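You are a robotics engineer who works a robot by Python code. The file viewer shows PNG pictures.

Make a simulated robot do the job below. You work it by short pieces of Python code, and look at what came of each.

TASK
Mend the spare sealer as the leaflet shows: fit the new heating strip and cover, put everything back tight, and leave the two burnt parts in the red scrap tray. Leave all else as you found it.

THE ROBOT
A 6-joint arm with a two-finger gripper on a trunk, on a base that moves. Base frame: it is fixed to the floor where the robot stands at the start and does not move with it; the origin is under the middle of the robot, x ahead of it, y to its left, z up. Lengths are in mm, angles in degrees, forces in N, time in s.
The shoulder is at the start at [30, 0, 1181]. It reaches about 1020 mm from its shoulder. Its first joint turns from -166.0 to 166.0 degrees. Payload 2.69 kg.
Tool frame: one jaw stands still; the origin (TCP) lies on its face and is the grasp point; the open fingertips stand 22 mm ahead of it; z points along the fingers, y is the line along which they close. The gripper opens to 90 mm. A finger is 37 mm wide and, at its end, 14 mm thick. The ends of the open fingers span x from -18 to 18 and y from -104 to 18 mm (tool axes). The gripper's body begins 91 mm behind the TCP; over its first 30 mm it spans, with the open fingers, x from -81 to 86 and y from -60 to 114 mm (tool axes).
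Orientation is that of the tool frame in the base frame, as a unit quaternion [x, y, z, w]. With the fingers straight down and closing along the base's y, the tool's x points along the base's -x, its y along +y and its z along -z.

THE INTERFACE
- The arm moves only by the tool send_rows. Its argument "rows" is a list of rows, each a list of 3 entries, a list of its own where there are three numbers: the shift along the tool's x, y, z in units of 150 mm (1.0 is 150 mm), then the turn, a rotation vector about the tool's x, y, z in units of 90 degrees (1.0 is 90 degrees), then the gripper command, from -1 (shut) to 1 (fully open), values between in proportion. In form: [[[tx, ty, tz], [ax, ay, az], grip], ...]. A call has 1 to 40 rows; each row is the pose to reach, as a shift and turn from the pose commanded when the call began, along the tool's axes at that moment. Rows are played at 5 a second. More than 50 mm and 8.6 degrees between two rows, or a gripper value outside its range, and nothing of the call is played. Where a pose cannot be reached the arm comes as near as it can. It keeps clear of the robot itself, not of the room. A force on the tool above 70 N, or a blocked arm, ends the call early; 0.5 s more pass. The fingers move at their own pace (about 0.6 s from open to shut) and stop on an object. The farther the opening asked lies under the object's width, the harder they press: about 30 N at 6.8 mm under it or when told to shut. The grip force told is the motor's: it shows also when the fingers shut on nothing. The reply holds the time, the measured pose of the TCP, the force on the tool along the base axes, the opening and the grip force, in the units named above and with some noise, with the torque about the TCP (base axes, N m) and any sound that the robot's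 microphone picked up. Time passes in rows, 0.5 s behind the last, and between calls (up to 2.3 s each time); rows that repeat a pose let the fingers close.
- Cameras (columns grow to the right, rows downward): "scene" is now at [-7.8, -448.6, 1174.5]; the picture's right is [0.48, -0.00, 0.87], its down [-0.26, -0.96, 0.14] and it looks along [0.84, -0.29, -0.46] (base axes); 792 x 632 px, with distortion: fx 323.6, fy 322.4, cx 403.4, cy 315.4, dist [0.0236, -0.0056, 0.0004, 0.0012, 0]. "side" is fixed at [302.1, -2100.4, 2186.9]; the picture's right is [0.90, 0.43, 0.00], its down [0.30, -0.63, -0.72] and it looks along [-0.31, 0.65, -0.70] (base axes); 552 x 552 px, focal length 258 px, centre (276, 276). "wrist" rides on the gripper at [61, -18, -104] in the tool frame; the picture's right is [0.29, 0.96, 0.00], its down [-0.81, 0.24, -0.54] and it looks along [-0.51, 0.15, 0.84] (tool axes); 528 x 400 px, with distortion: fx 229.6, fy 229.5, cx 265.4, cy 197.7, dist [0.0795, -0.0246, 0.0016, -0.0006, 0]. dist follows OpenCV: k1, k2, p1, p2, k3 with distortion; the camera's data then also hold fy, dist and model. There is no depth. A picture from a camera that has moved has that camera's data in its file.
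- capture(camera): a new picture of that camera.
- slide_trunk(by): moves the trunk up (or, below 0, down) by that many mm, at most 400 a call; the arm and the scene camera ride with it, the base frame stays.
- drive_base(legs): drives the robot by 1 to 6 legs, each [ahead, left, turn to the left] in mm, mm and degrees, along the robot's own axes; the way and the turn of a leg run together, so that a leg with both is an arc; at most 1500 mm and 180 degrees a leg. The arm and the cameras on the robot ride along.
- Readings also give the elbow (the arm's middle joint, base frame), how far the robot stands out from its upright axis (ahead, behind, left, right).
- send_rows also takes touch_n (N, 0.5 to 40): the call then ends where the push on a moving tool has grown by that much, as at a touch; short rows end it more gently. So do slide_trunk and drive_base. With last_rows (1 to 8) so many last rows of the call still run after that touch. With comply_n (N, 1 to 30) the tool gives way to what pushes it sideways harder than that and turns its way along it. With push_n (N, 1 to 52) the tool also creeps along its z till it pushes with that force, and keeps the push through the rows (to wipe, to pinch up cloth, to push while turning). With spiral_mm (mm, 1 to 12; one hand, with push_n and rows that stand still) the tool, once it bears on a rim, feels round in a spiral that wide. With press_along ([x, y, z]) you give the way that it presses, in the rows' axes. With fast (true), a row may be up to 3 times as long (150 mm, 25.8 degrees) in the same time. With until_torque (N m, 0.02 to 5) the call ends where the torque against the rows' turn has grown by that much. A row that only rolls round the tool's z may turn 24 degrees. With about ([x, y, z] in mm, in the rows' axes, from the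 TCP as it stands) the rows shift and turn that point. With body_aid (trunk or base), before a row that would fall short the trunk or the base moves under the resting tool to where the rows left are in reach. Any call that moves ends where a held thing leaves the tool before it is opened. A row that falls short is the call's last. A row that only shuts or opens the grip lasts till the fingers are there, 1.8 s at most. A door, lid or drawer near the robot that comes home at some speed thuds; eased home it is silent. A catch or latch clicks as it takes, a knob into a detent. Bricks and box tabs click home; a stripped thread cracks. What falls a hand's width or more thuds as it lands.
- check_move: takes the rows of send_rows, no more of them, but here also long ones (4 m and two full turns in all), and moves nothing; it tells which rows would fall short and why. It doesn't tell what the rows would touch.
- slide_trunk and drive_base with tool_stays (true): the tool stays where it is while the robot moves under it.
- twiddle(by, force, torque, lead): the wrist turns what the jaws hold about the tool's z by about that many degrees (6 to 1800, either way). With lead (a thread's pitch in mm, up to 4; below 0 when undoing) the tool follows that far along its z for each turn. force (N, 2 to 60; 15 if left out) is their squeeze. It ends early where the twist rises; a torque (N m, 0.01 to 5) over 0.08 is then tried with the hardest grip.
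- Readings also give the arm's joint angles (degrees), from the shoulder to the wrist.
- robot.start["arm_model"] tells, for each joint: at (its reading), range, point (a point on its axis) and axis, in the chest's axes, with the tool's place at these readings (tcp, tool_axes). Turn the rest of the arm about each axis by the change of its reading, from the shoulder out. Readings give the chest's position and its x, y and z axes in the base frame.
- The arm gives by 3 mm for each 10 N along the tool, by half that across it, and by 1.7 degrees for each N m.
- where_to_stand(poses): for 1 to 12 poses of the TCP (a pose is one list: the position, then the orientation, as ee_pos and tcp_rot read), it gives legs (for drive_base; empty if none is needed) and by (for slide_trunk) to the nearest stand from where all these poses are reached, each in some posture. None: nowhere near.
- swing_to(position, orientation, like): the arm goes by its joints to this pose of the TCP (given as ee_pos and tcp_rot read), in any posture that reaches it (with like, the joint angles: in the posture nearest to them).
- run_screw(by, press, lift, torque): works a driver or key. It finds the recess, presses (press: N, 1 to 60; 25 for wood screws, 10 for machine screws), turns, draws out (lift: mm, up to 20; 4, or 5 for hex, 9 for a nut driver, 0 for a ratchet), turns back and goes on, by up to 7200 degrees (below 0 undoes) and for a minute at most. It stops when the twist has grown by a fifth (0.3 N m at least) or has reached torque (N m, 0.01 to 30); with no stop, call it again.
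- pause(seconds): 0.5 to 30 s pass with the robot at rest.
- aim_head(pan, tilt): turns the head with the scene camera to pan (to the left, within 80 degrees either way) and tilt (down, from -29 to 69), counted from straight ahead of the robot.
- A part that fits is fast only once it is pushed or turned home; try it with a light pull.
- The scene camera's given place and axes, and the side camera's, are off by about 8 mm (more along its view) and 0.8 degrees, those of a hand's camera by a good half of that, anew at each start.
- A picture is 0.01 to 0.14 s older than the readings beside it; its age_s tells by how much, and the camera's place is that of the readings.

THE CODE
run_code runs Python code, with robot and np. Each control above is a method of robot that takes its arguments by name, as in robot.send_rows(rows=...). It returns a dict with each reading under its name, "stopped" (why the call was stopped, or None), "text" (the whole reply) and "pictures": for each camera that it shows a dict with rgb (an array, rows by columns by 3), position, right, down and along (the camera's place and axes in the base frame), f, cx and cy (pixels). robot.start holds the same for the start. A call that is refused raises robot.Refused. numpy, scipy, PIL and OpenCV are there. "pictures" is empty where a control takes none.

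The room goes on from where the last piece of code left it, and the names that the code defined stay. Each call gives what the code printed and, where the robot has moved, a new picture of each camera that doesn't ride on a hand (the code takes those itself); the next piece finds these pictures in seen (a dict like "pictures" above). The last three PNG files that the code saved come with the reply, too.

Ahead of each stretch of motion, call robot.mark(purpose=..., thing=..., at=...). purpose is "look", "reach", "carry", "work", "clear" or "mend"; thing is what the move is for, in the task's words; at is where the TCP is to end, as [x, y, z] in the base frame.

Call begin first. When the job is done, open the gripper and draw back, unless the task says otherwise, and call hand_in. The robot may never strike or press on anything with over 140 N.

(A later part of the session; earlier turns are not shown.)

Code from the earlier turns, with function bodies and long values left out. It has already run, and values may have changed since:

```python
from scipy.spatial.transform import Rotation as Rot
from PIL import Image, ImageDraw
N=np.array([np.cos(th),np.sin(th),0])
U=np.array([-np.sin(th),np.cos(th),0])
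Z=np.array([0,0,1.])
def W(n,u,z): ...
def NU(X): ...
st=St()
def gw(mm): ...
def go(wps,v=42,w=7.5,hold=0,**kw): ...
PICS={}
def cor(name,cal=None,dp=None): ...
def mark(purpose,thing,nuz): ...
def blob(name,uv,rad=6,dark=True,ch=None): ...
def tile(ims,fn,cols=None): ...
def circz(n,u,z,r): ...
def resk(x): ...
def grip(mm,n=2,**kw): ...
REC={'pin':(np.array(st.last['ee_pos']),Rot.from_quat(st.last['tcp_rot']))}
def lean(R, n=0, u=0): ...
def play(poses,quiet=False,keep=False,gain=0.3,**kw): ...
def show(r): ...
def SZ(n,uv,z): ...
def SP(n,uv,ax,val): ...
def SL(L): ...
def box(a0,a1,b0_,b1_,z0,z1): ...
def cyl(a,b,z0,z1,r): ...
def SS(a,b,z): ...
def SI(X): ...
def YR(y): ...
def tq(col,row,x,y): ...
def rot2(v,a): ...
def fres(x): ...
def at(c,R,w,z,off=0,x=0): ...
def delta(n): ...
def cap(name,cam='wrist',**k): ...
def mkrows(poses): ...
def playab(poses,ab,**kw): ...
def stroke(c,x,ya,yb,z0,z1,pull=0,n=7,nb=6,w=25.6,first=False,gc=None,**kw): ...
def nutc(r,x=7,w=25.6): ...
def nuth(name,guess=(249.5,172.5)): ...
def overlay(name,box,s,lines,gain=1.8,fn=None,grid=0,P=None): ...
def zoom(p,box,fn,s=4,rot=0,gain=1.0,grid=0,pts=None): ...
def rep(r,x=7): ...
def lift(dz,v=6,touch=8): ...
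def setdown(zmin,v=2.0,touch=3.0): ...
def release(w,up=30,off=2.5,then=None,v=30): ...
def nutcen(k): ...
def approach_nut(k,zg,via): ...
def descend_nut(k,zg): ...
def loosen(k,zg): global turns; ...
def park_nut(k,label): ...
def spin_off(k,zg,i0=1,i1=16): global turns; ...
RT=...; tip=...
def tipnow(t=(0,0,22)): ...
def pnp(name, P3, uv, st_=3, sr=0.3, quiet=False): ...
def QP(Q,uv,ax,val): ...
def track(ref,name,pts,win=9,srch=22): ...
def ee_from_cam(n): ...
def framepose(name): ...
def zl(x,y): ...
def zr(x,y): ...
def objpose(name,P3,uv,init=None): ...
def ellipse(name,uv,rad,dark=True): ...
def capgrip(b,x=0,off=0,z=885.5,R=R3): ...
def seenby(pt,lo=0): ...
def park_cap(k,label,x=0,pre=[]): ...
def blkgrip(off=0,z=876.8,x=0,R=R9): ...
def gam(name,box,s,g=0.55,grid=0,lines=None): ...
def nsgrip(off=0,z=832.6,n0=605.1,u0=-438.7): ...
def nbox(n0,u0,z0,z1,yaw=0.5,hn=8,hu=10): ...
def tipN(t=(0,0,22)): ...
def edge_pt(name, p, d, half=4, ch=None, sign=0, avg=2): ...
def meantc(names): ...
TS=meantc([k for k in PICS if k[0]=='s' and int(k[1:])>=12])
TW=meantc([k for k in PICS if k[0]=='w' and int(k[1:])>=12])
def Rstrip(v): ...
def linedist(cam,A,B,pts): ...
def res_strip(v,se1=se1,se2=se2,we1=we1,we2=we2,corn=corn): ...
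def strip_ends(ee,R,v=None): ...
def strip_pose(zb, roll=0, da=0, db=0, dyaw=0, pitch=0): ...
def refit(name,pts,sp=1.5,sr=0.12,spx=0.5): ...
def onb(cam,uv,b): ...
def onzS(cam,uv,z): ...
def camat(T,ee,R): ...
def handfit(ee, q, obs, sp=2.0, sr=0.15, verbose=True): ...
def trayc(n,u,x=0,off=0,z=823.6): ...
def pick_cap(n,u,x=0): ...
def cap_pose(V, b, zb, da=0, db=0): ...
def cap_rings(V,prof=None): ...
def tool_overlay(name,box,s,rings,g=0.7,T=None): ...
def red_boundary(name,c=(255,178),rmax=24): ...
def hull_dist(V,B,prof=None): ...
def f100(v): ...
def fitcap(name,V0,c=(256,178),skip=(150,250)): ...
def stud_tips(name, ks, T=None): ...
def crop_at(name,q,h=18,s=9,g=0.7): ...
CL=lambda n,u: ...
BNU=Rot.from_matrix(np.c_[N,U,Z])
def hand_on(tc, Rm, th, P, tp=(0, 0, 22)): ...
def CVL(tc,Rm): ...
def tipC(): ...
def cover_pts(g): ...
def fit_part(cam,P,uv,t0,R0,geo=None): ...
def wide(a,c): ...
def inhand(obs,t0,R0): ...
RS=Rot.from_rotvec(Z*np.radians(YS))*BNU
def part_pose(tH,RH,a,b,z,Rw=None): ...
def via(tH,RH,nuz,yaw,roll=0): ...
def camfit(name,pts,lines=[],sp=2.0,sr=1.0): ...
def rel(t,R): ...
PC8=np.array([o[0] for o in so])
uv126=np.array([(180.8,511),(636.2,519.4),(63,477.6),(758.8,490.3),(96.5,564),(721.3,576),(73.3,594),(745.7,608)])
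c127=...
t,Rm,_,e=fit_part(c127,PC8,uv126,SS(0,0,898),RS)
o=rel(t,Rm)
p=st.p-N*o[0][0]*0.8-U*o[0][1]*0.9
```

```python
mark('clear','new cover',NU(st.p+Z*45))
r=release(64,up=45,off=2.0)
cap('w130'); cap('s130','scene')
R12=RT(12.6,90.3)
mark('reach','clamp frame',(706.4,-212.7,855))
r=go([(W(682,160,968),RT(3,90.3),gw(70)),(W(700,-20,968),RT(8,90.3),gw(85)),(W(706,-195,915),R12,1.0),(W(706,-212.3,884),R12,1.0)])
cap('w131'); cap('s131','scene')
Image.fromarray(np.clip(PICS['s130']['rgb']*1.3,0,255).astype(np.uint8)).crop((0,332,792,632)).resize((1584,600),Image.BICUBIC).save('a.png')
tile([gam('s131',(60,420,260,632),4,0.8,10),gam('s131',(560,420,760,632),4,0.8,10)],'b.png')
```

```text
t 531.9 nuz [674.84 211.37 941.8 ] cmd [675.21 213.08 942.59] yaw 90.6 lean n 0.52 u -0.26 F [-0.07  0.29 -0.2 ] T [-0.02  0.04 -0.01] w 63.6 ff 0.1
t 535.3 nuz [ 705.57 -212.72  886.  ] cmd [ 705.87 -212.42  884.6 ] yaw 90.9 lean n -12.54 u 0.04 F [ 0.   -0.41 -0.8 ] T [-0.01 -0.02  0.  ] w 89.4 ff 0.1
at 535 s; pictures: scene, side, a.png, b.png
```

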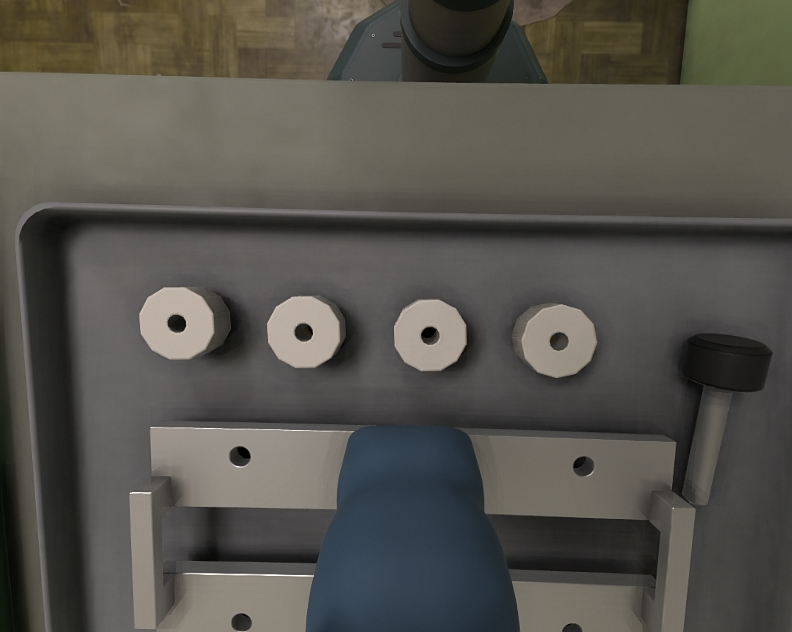

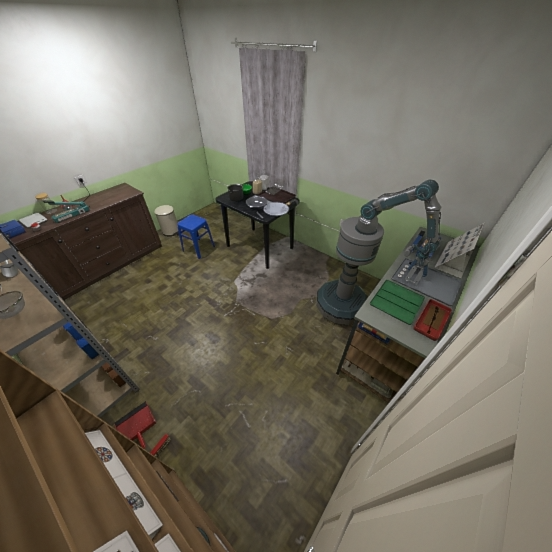

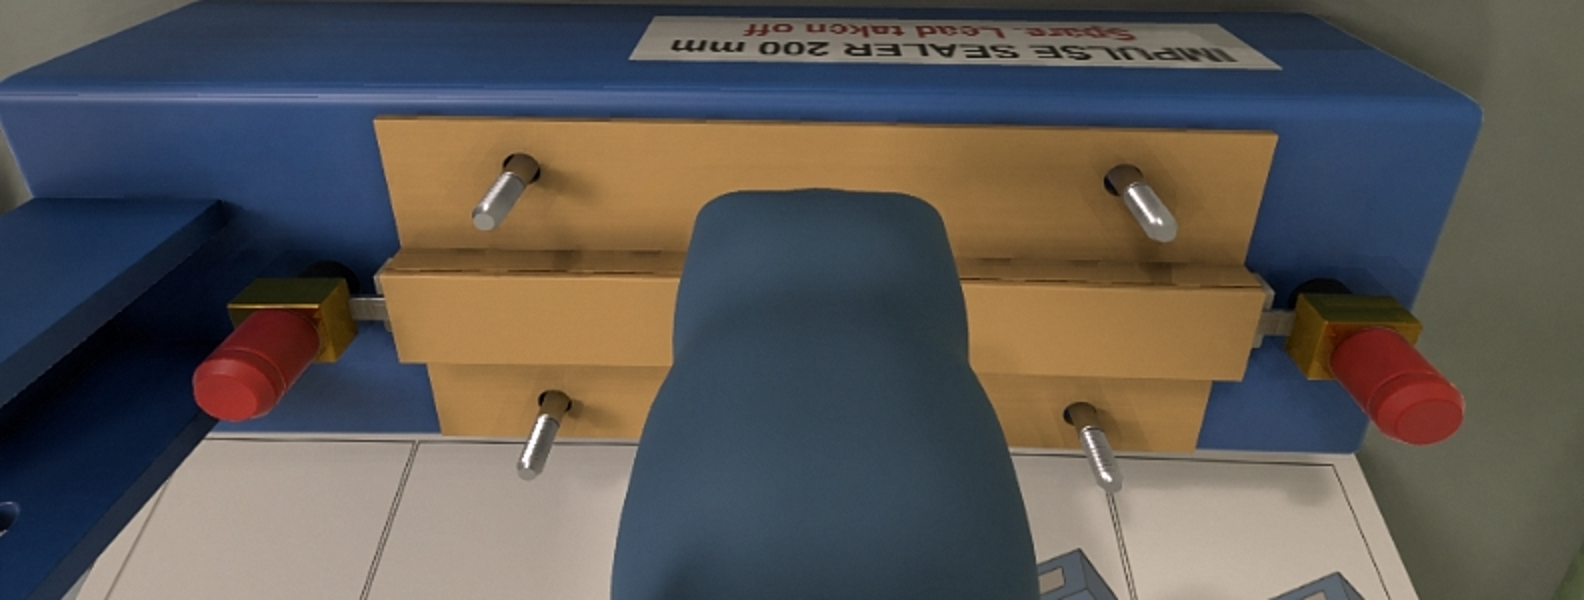

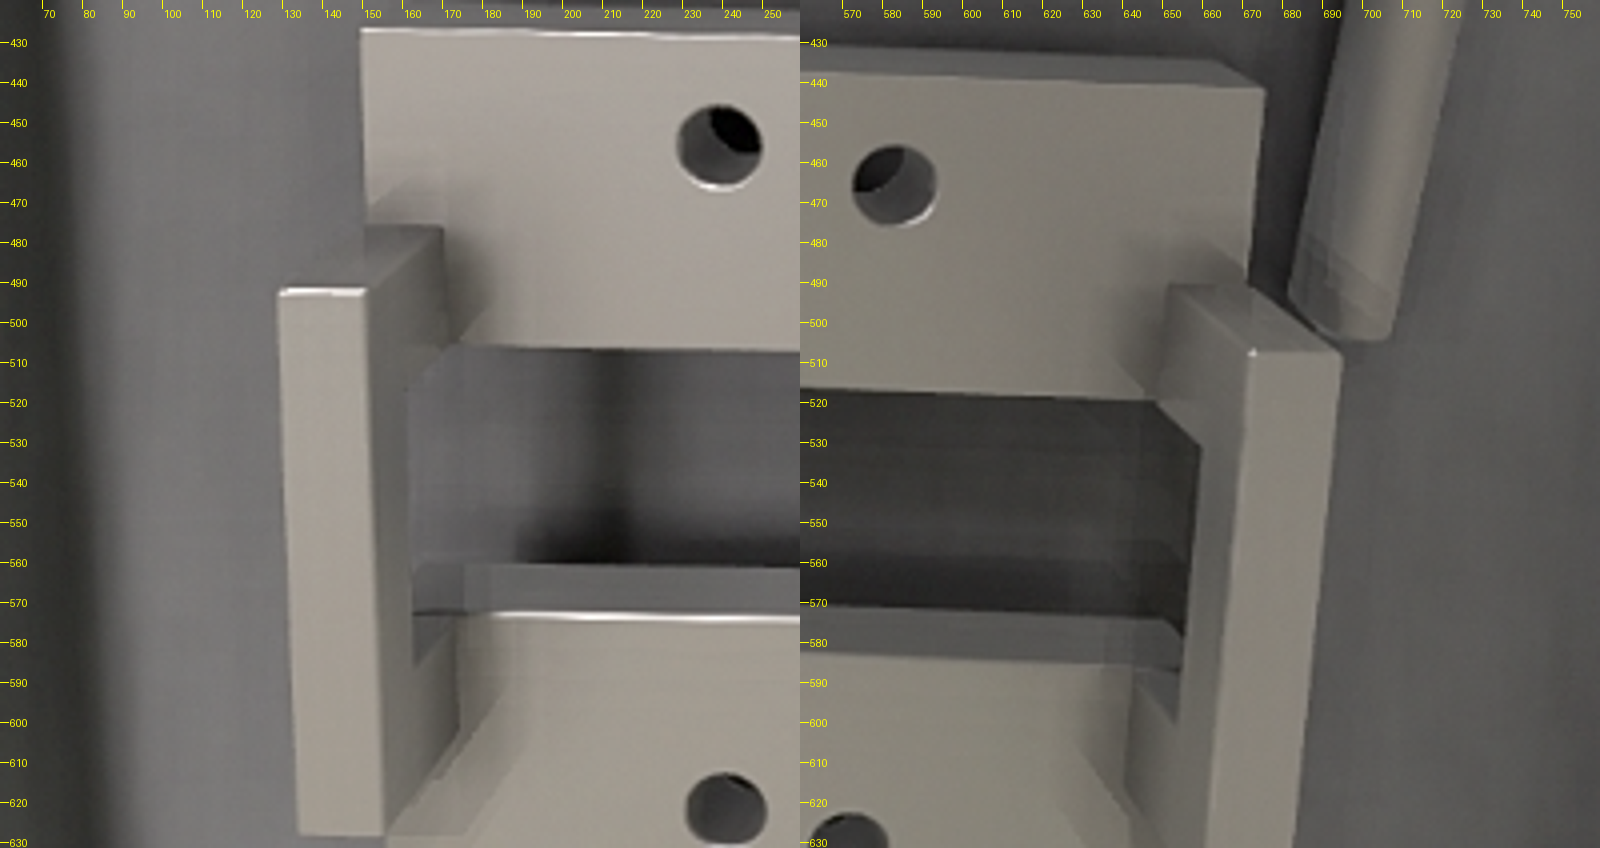

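```python
def frame_pts(g):
    Wd,L,ab,hb=g
    return np.array([(-Wd,-L,0),(-Wd,L,0),(-34,-65,0),(-34,65,0),(34,-65,0),(-ab,-L,hb),(-ab,L,hb),(ab,-L,hb)])
uv131=np.array([(149.3,426.3),(675.8,441.5),(239.2,456.2),(583,466),(240.7,621.7),(128.8,491.5),(695,507.5),(133.8,628)])
FT,FR_,FG,e=fit_part(cor('s131'),frame_pts,uv131,W(748,-212,838),BNU,[45,98,25.5,9.4]); print(NU(FT).round(1),(BNU.inv()*FR_).as_euler('xyz',degrees=True).round(2),FG.round(2),e.round(1))
def FRL(tc,Rm):
    P=lambda L:[NU(tc+Rm.apply(q)) for q in L]
    return [P([(a,b,0) for b in np.linspace(-98,98,12)]) for a in(-45,45,-14,14)]+[P(circz(a,b,0,4)) for a in(-34,34) for b in(-65,65)]
gam('w131',(60,0,400,300),3,0.9,0,FRL(FT,FR_)).save('a.png')
print(REC['frame_tray'][0].round(1),NU(REC['frame_tray'][0]).round(1))
```

```text
[ 746.4 -211.9  836.6] [ 0.04  0.   -0.2 ] [44.87 98.35 25.92  9.91] [-0.2  0.   0.  -0.   0.1 -0.3 -0.1 -0.2  0.2  0.3 -0.3 -0.2 -0.1  0.3  0.3  0.1]
[ 631.3 -381.7  856.3] [ 706.4 -212.7  856.3]
at 535 s; pictures: a.png
```

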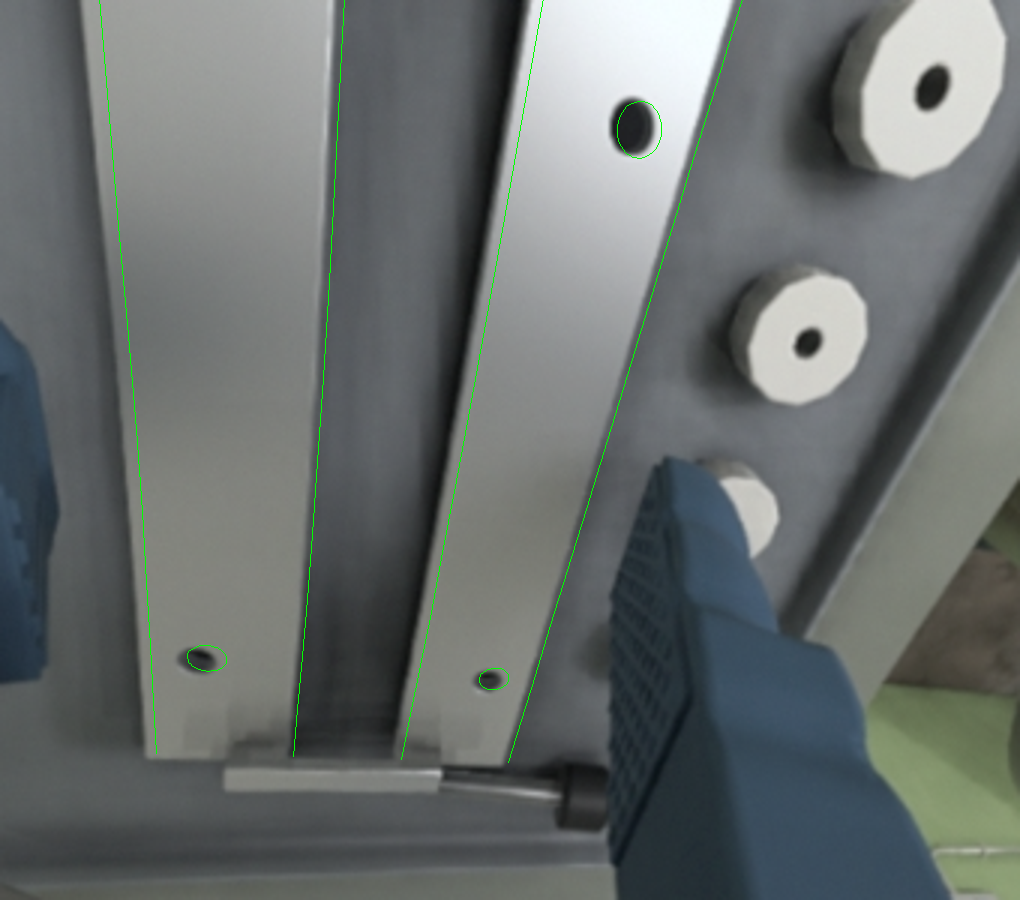

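```python
R12=RT(12.6,89.8)
fg=lambda n,z: tip(W(n,-211.9,z),R12)
r=go([(fg(700.3,845),R12,1.0)],v=9,touch_n=4,quiet=True)
if not r['stopped']: r=go([(fg(700.3,833.2),R12,1.0)],v=3,touch_n=4)
print(tipN())
cap('w132'); cap('s132','scene')
tile([gam('w132',(40,60,340,280),3,0.9,20),gam('w58',(40,60,340,280),3,0.9,20)],'a.png')
```

```text
t 538.1 nuz [ 705.28 -213.61  858.8 ] cmd [ 705.08 -212.01  858.85] yaw 90.1 lean n -12.55 u -0.45 F [ 0.2  -0.36  0.2 ] T [ 0.   -0.05 -0.02] w 89.4 ff 0.1
   >> stopped in row 5: the force on the tool changed by as much as was asked; the commanded pose now lies on the row's line, as far along as the tool got
[ 700.5  -213.79  837.33]
at 538 s; pictures: scene, side, a.png
```

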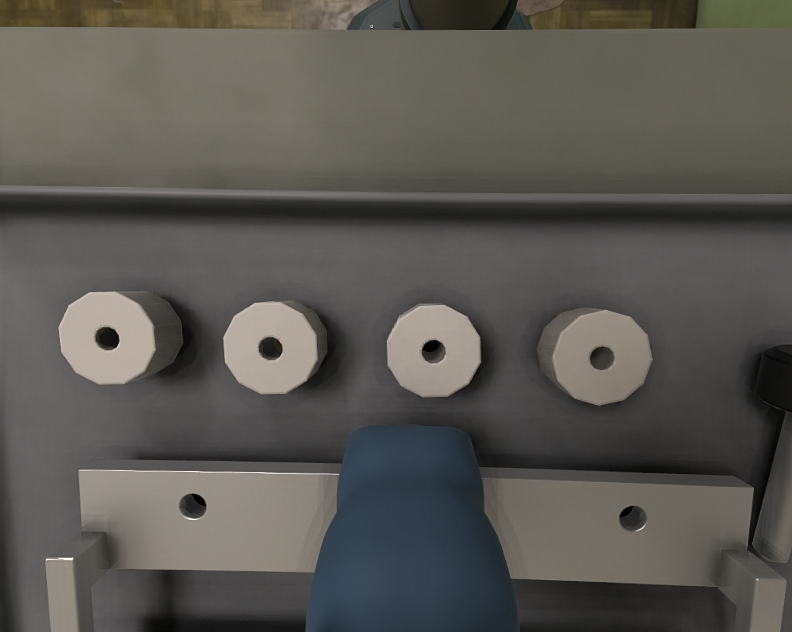

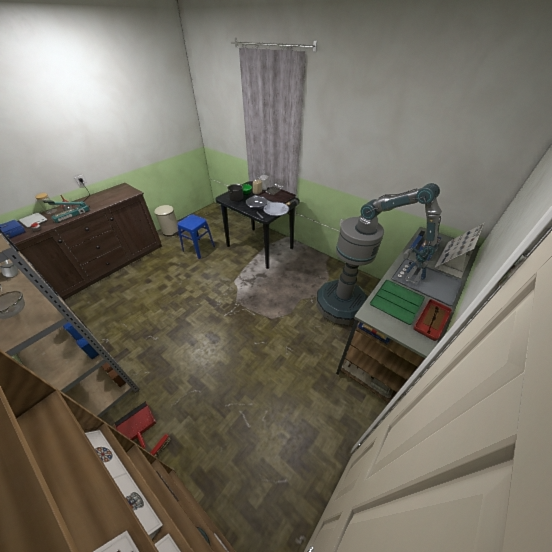

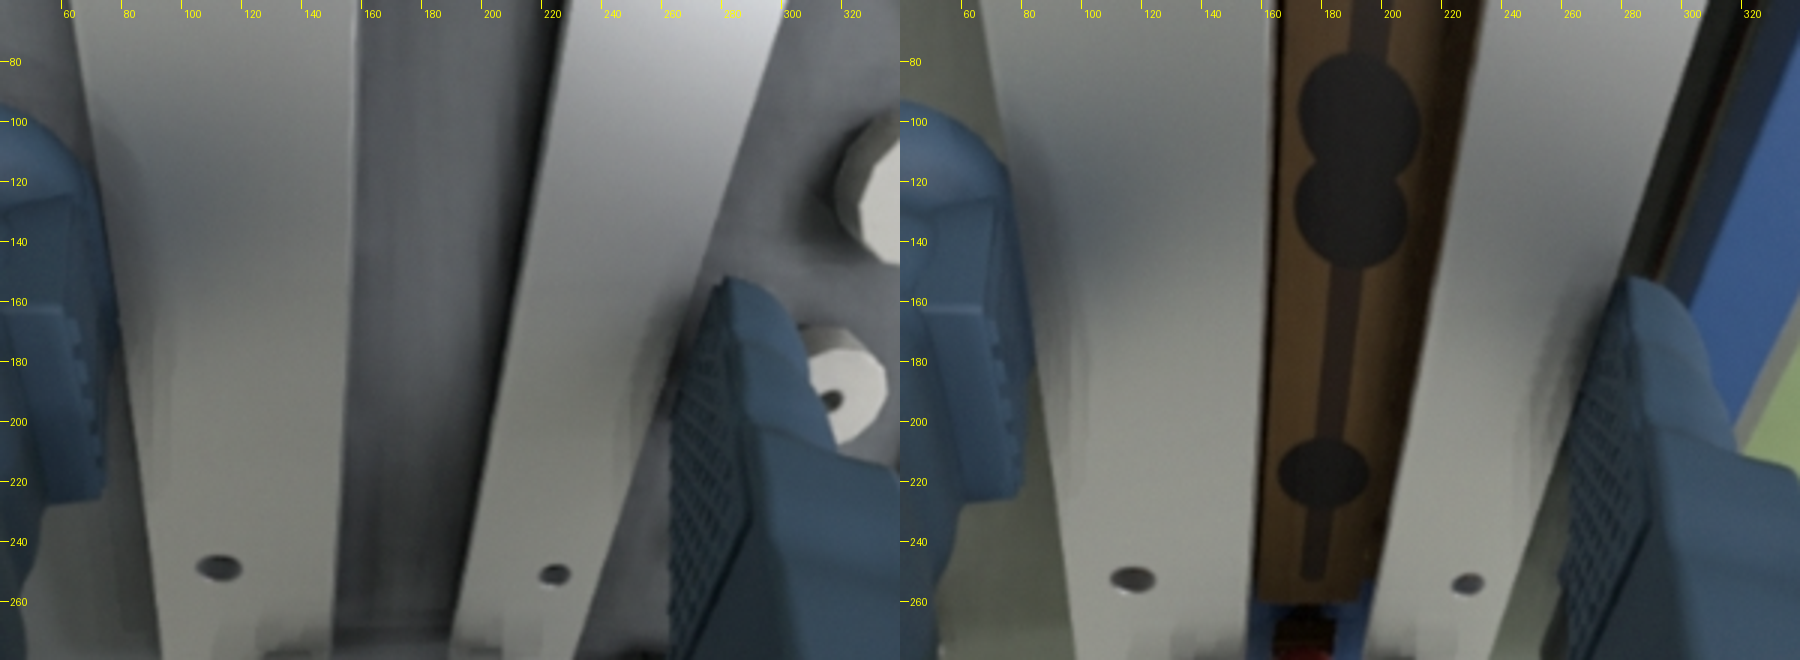

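```python
r=go([(fg(702.0,837.6),R12,1.0),(fg(702.0,833.0),R12,1.0)],v=2,touch_n=4,keep=True)
print(tipN())
cap('w133'); cap('s133','scene')
tile([gam('w133',(40,60,340,280),3,0.9,20),gam('w58',(40,60,340,280),3,0.9,20)],'a.png')
```

```text
t 539.4 nuz [ 706.52 -210.82  854.7 ] cmd [ 706.8  -211.89  854.47] yaw 90.1 lean n -12.71 u -0.47 F [ 0.18 -1.09 -0.8 ] T [ 0.   -0.02  0.  ] w 89.4 ff 0.0
[ 701.68 -211.    833.24]
at 539 s; pictures: scene, side, a.png
```

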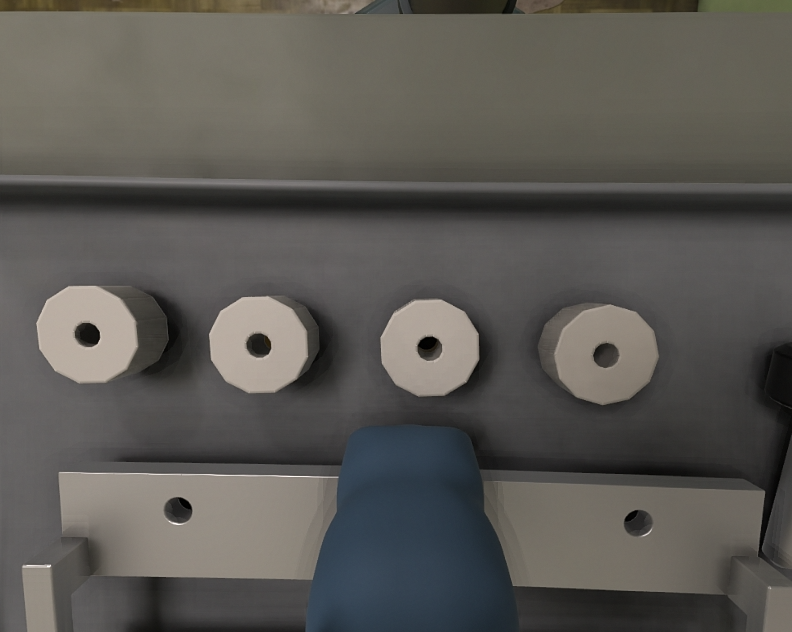

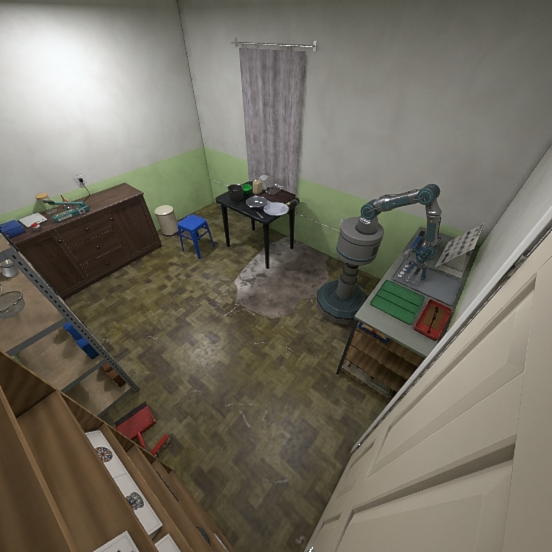

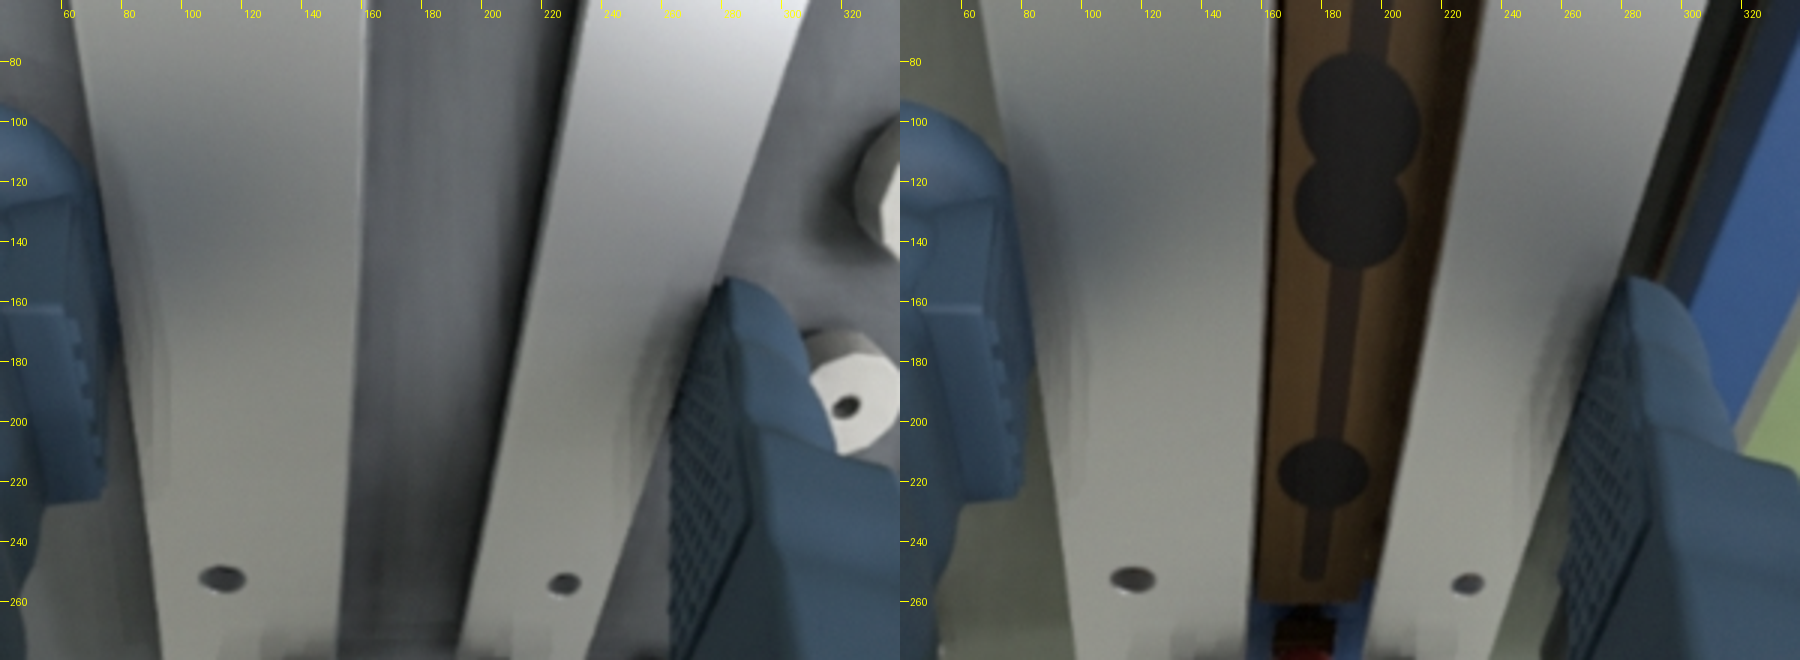

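```python
p=st.p-Z*0.7+N*0.3
r=play([(p,st.R,1.0),(p,st.R,gw(82.5)),(p,st.R,gw(82.5)),(p,st.R,gw(82.5))],keep=True); print(tipN())
cap('w134'); cap('s134','scene')
if 86<r['grip_width']<89 and np.linalg.norm(r['force'])<6:
    mark('carry','clamp frame',(683.5,212.7,901))
    r=go([(st.p+Z*5,st.R),(st.p+Z*45,st.R)],v=12,touch_n=7,keep=True)
cap('w135'); cap('s135','scene')
tile([gam('s134',(10,450,210,632),4,0.8,10),gam('s135',(10,450,210,632),4,0.8,10),gam('s134',(592,450,792,632),4,0.8,10),gam('s135',(592,450,792,632),4,0.8,10)],'a.png',cols=2)
```

```text
t 540.5 nuz [ 707.24 -212.39  854.9 ] cmd [ 707.1  -211.89  853.77] yaw 89.9 lean n -12.69 u 0.12 F [-0.44  0.92 -0.1 ] T [-0.11  0.08  0.  ] w 87.4 ff 23.9
   >> mean force: [0.11, 0.05, 0.29]
[ 702.4  -212.34  833.44]
t 543.5 nuz [ 706.47 -213.    899.2 ] cmd [ 707.1  -211.89  898.77] yaw 89.9 lean n -12.60 u 0.05 F [-0.19 -0.05 -2.5 ] T [-0.04  0.06  0.  ] w 87.4 ff 23.5
at 544 s; pictures: scene, side, a.png
```

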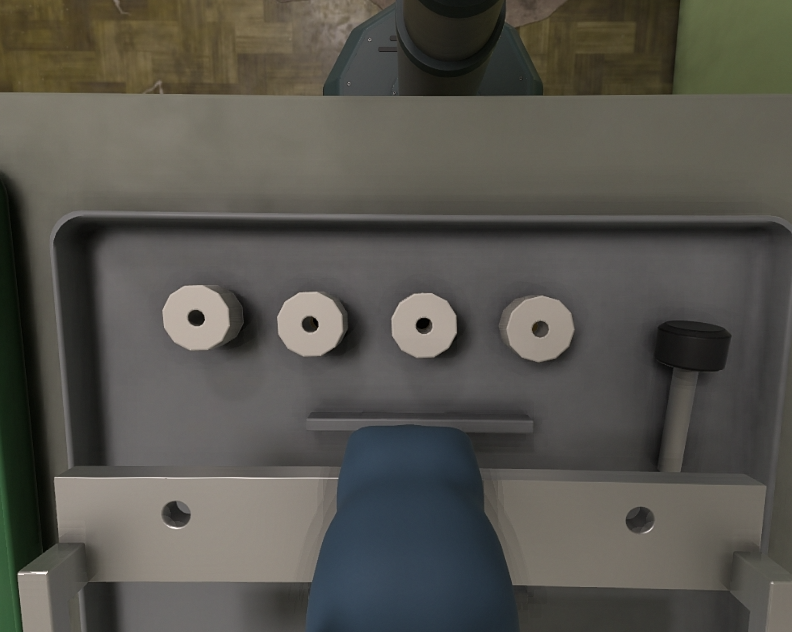

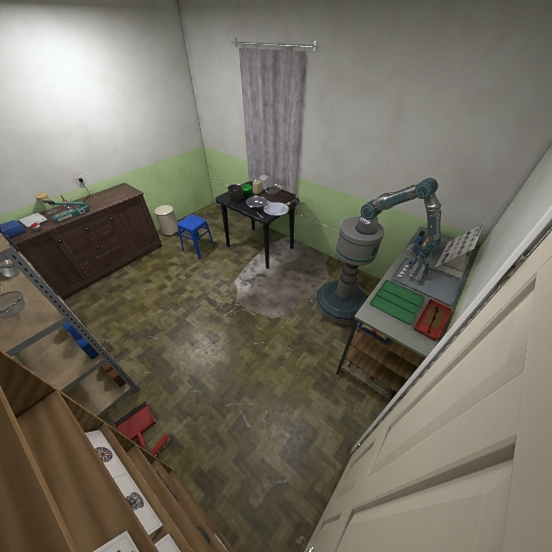

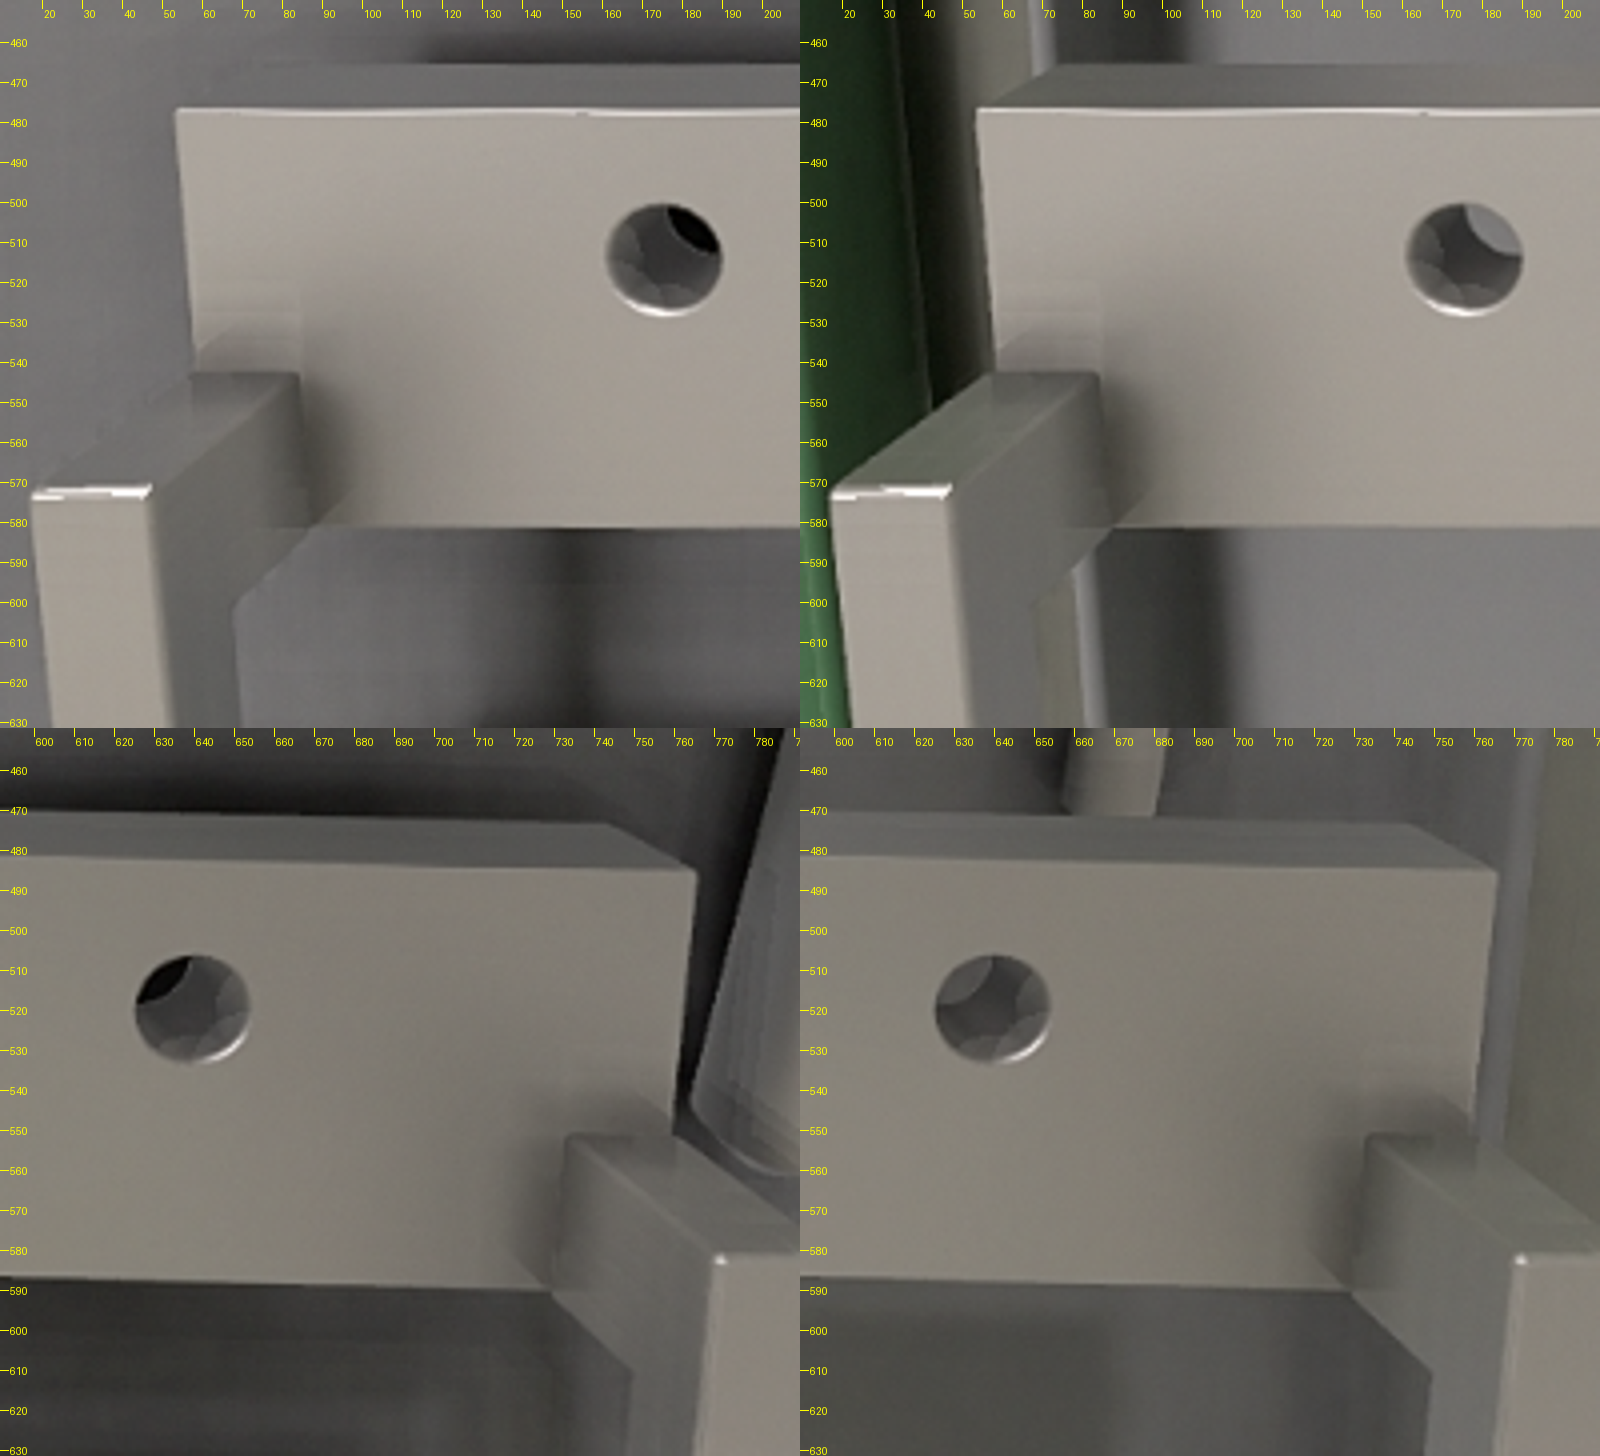

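```python
Wf,Lf,ab,hb=FG
fo=[((-34,-65,0),(175.5,514)),((-34,65,0),(639.6,519.8)),((-Wf,-Lf,0),(53.2,476.4)),((-Wf,Lf,0),(765.8,485.2)),((-ab,-Lf,hb),(17,572))]
fw=[((-34,-65,0),blob('w135',(285,43),13)),((-34,65,0),blob('w135',(228.5,254.5),7)),((34,65,0),blob('w135',(116,253),9))]
print(fw)
tF,RF=inhand([(TS,fo,.5),(TW,fw,1.0)],np.array([0,-44,8.]),RT(12.6,90).inv()*BNU)
print('at pick',NU(np.array(PICS['s134']['ee'])+Rot.from_quat(PICS['s134']['q']).apply(tF)),(BNU.inv()*Rot.from_quat(PICS['s134']['q'])*RF).as_euler('xyz',degrees=True))
ph,Rh_=part_pose(tF,RF,-0.8,-1.2,913)
wps=[via(tF,RF,(742,-170,925),0),via(tF,RF,(730,-50,953),0.2),via(tF,RF,(723,180,955),0.36),(ph+Z*18,Rh_),(ph,Rh_)]
r=go(wps,v=38)
cap('w136'); cap('s136','scene')
tile([gam('s136',(150,410,255,535),6,0.6,10),gam('s136',(555,415,660,540),6,0.6,10),gam('s136',(0,465,110,632),4,0.7,10),gam('s136',(690,465,792,632),4,0.7,10)],'a.png',cols=2)
```

```text
[((-34, -65, 0), (289.66531157533393, 40.58595392430018)), ((-34, 65, 0), (229.42417115996932, 255.0518192065447)), ((34, 65, 0), (115.9490180804395, 254.09273912508712))]
in hand [  0.76 -42.8    7.89] [ 0.61  0.16 -0.55] res [ 0.3  0.4 -0.4  0.4  0.6  1.2  0.1  0.1 -0.7 -1.1  0.3  1.   0.7 -0.9  1.5 -0.1]
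at pick [ 747.26 -213.17  837.8 ] [ 0.07 -0.52  0.14]
t 547.3 nuz [685.01 212.74 930.1 ] cmd [683.51 212.36 930.36] yaw 90.1 lean n -13.53 u 0.16 F [-0.04 -0.63 -3.  ] T [0.03 0.08 0.  ] w 87.4 ff 23.3
at 547 s; pictures: scene, side, a.png
```

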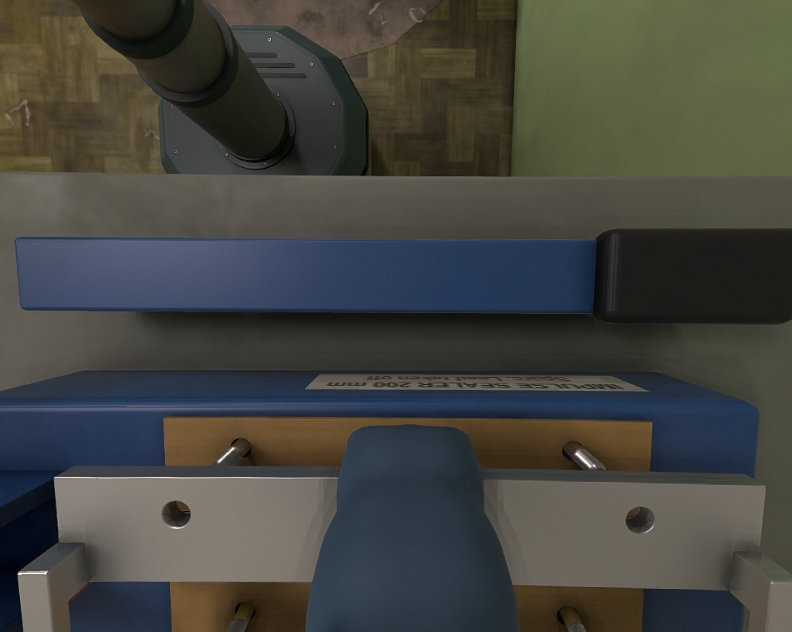

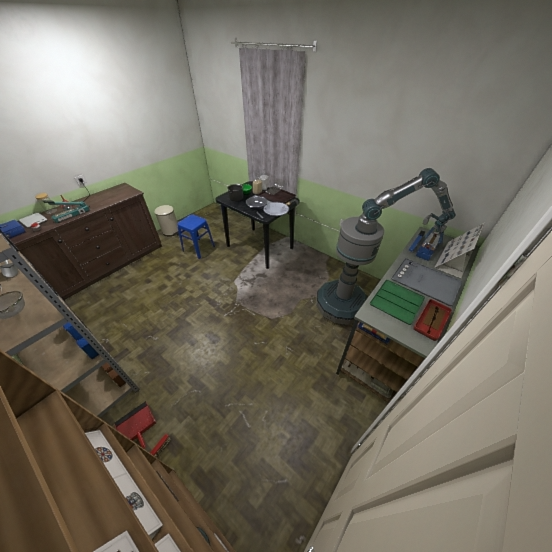

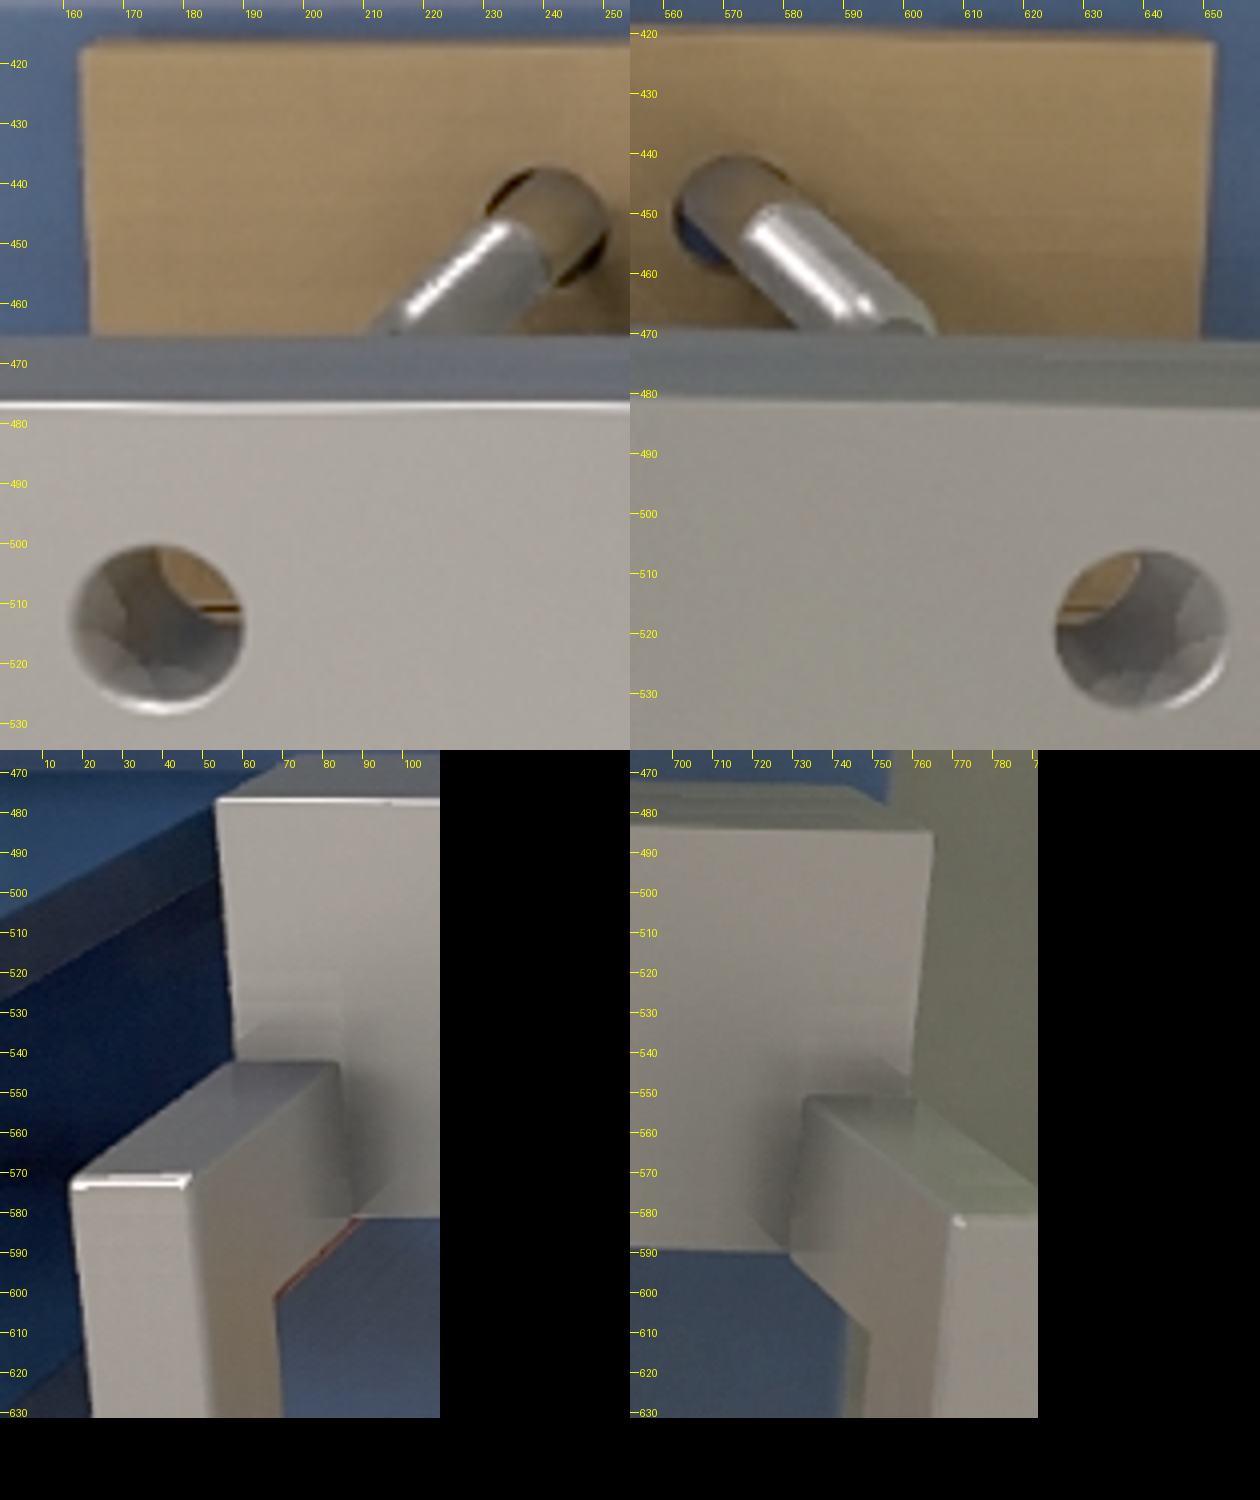

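```python
tile([gam('s130',(175,380,285,460),6,0.7,10),gam('s130',(540,385,650,465),6,0.7,10),gam('s130',(205,515,315,595),6,0.7,10),gam('s130',(510,520,620,600),6,0.7,10)],'a.png',cols=2)
tile([gam('s136',(220,590,270,632),8,0.7,10),gam('s136',(545,595,595,632),8,0.7,10),gam('s136',(295,365,345,400),8,0.7,10),gam('s136',(605,365,655,400),8,0.7,10)],'b.png')
```

```text
at 547 s; pictures: a.png, b.png
```

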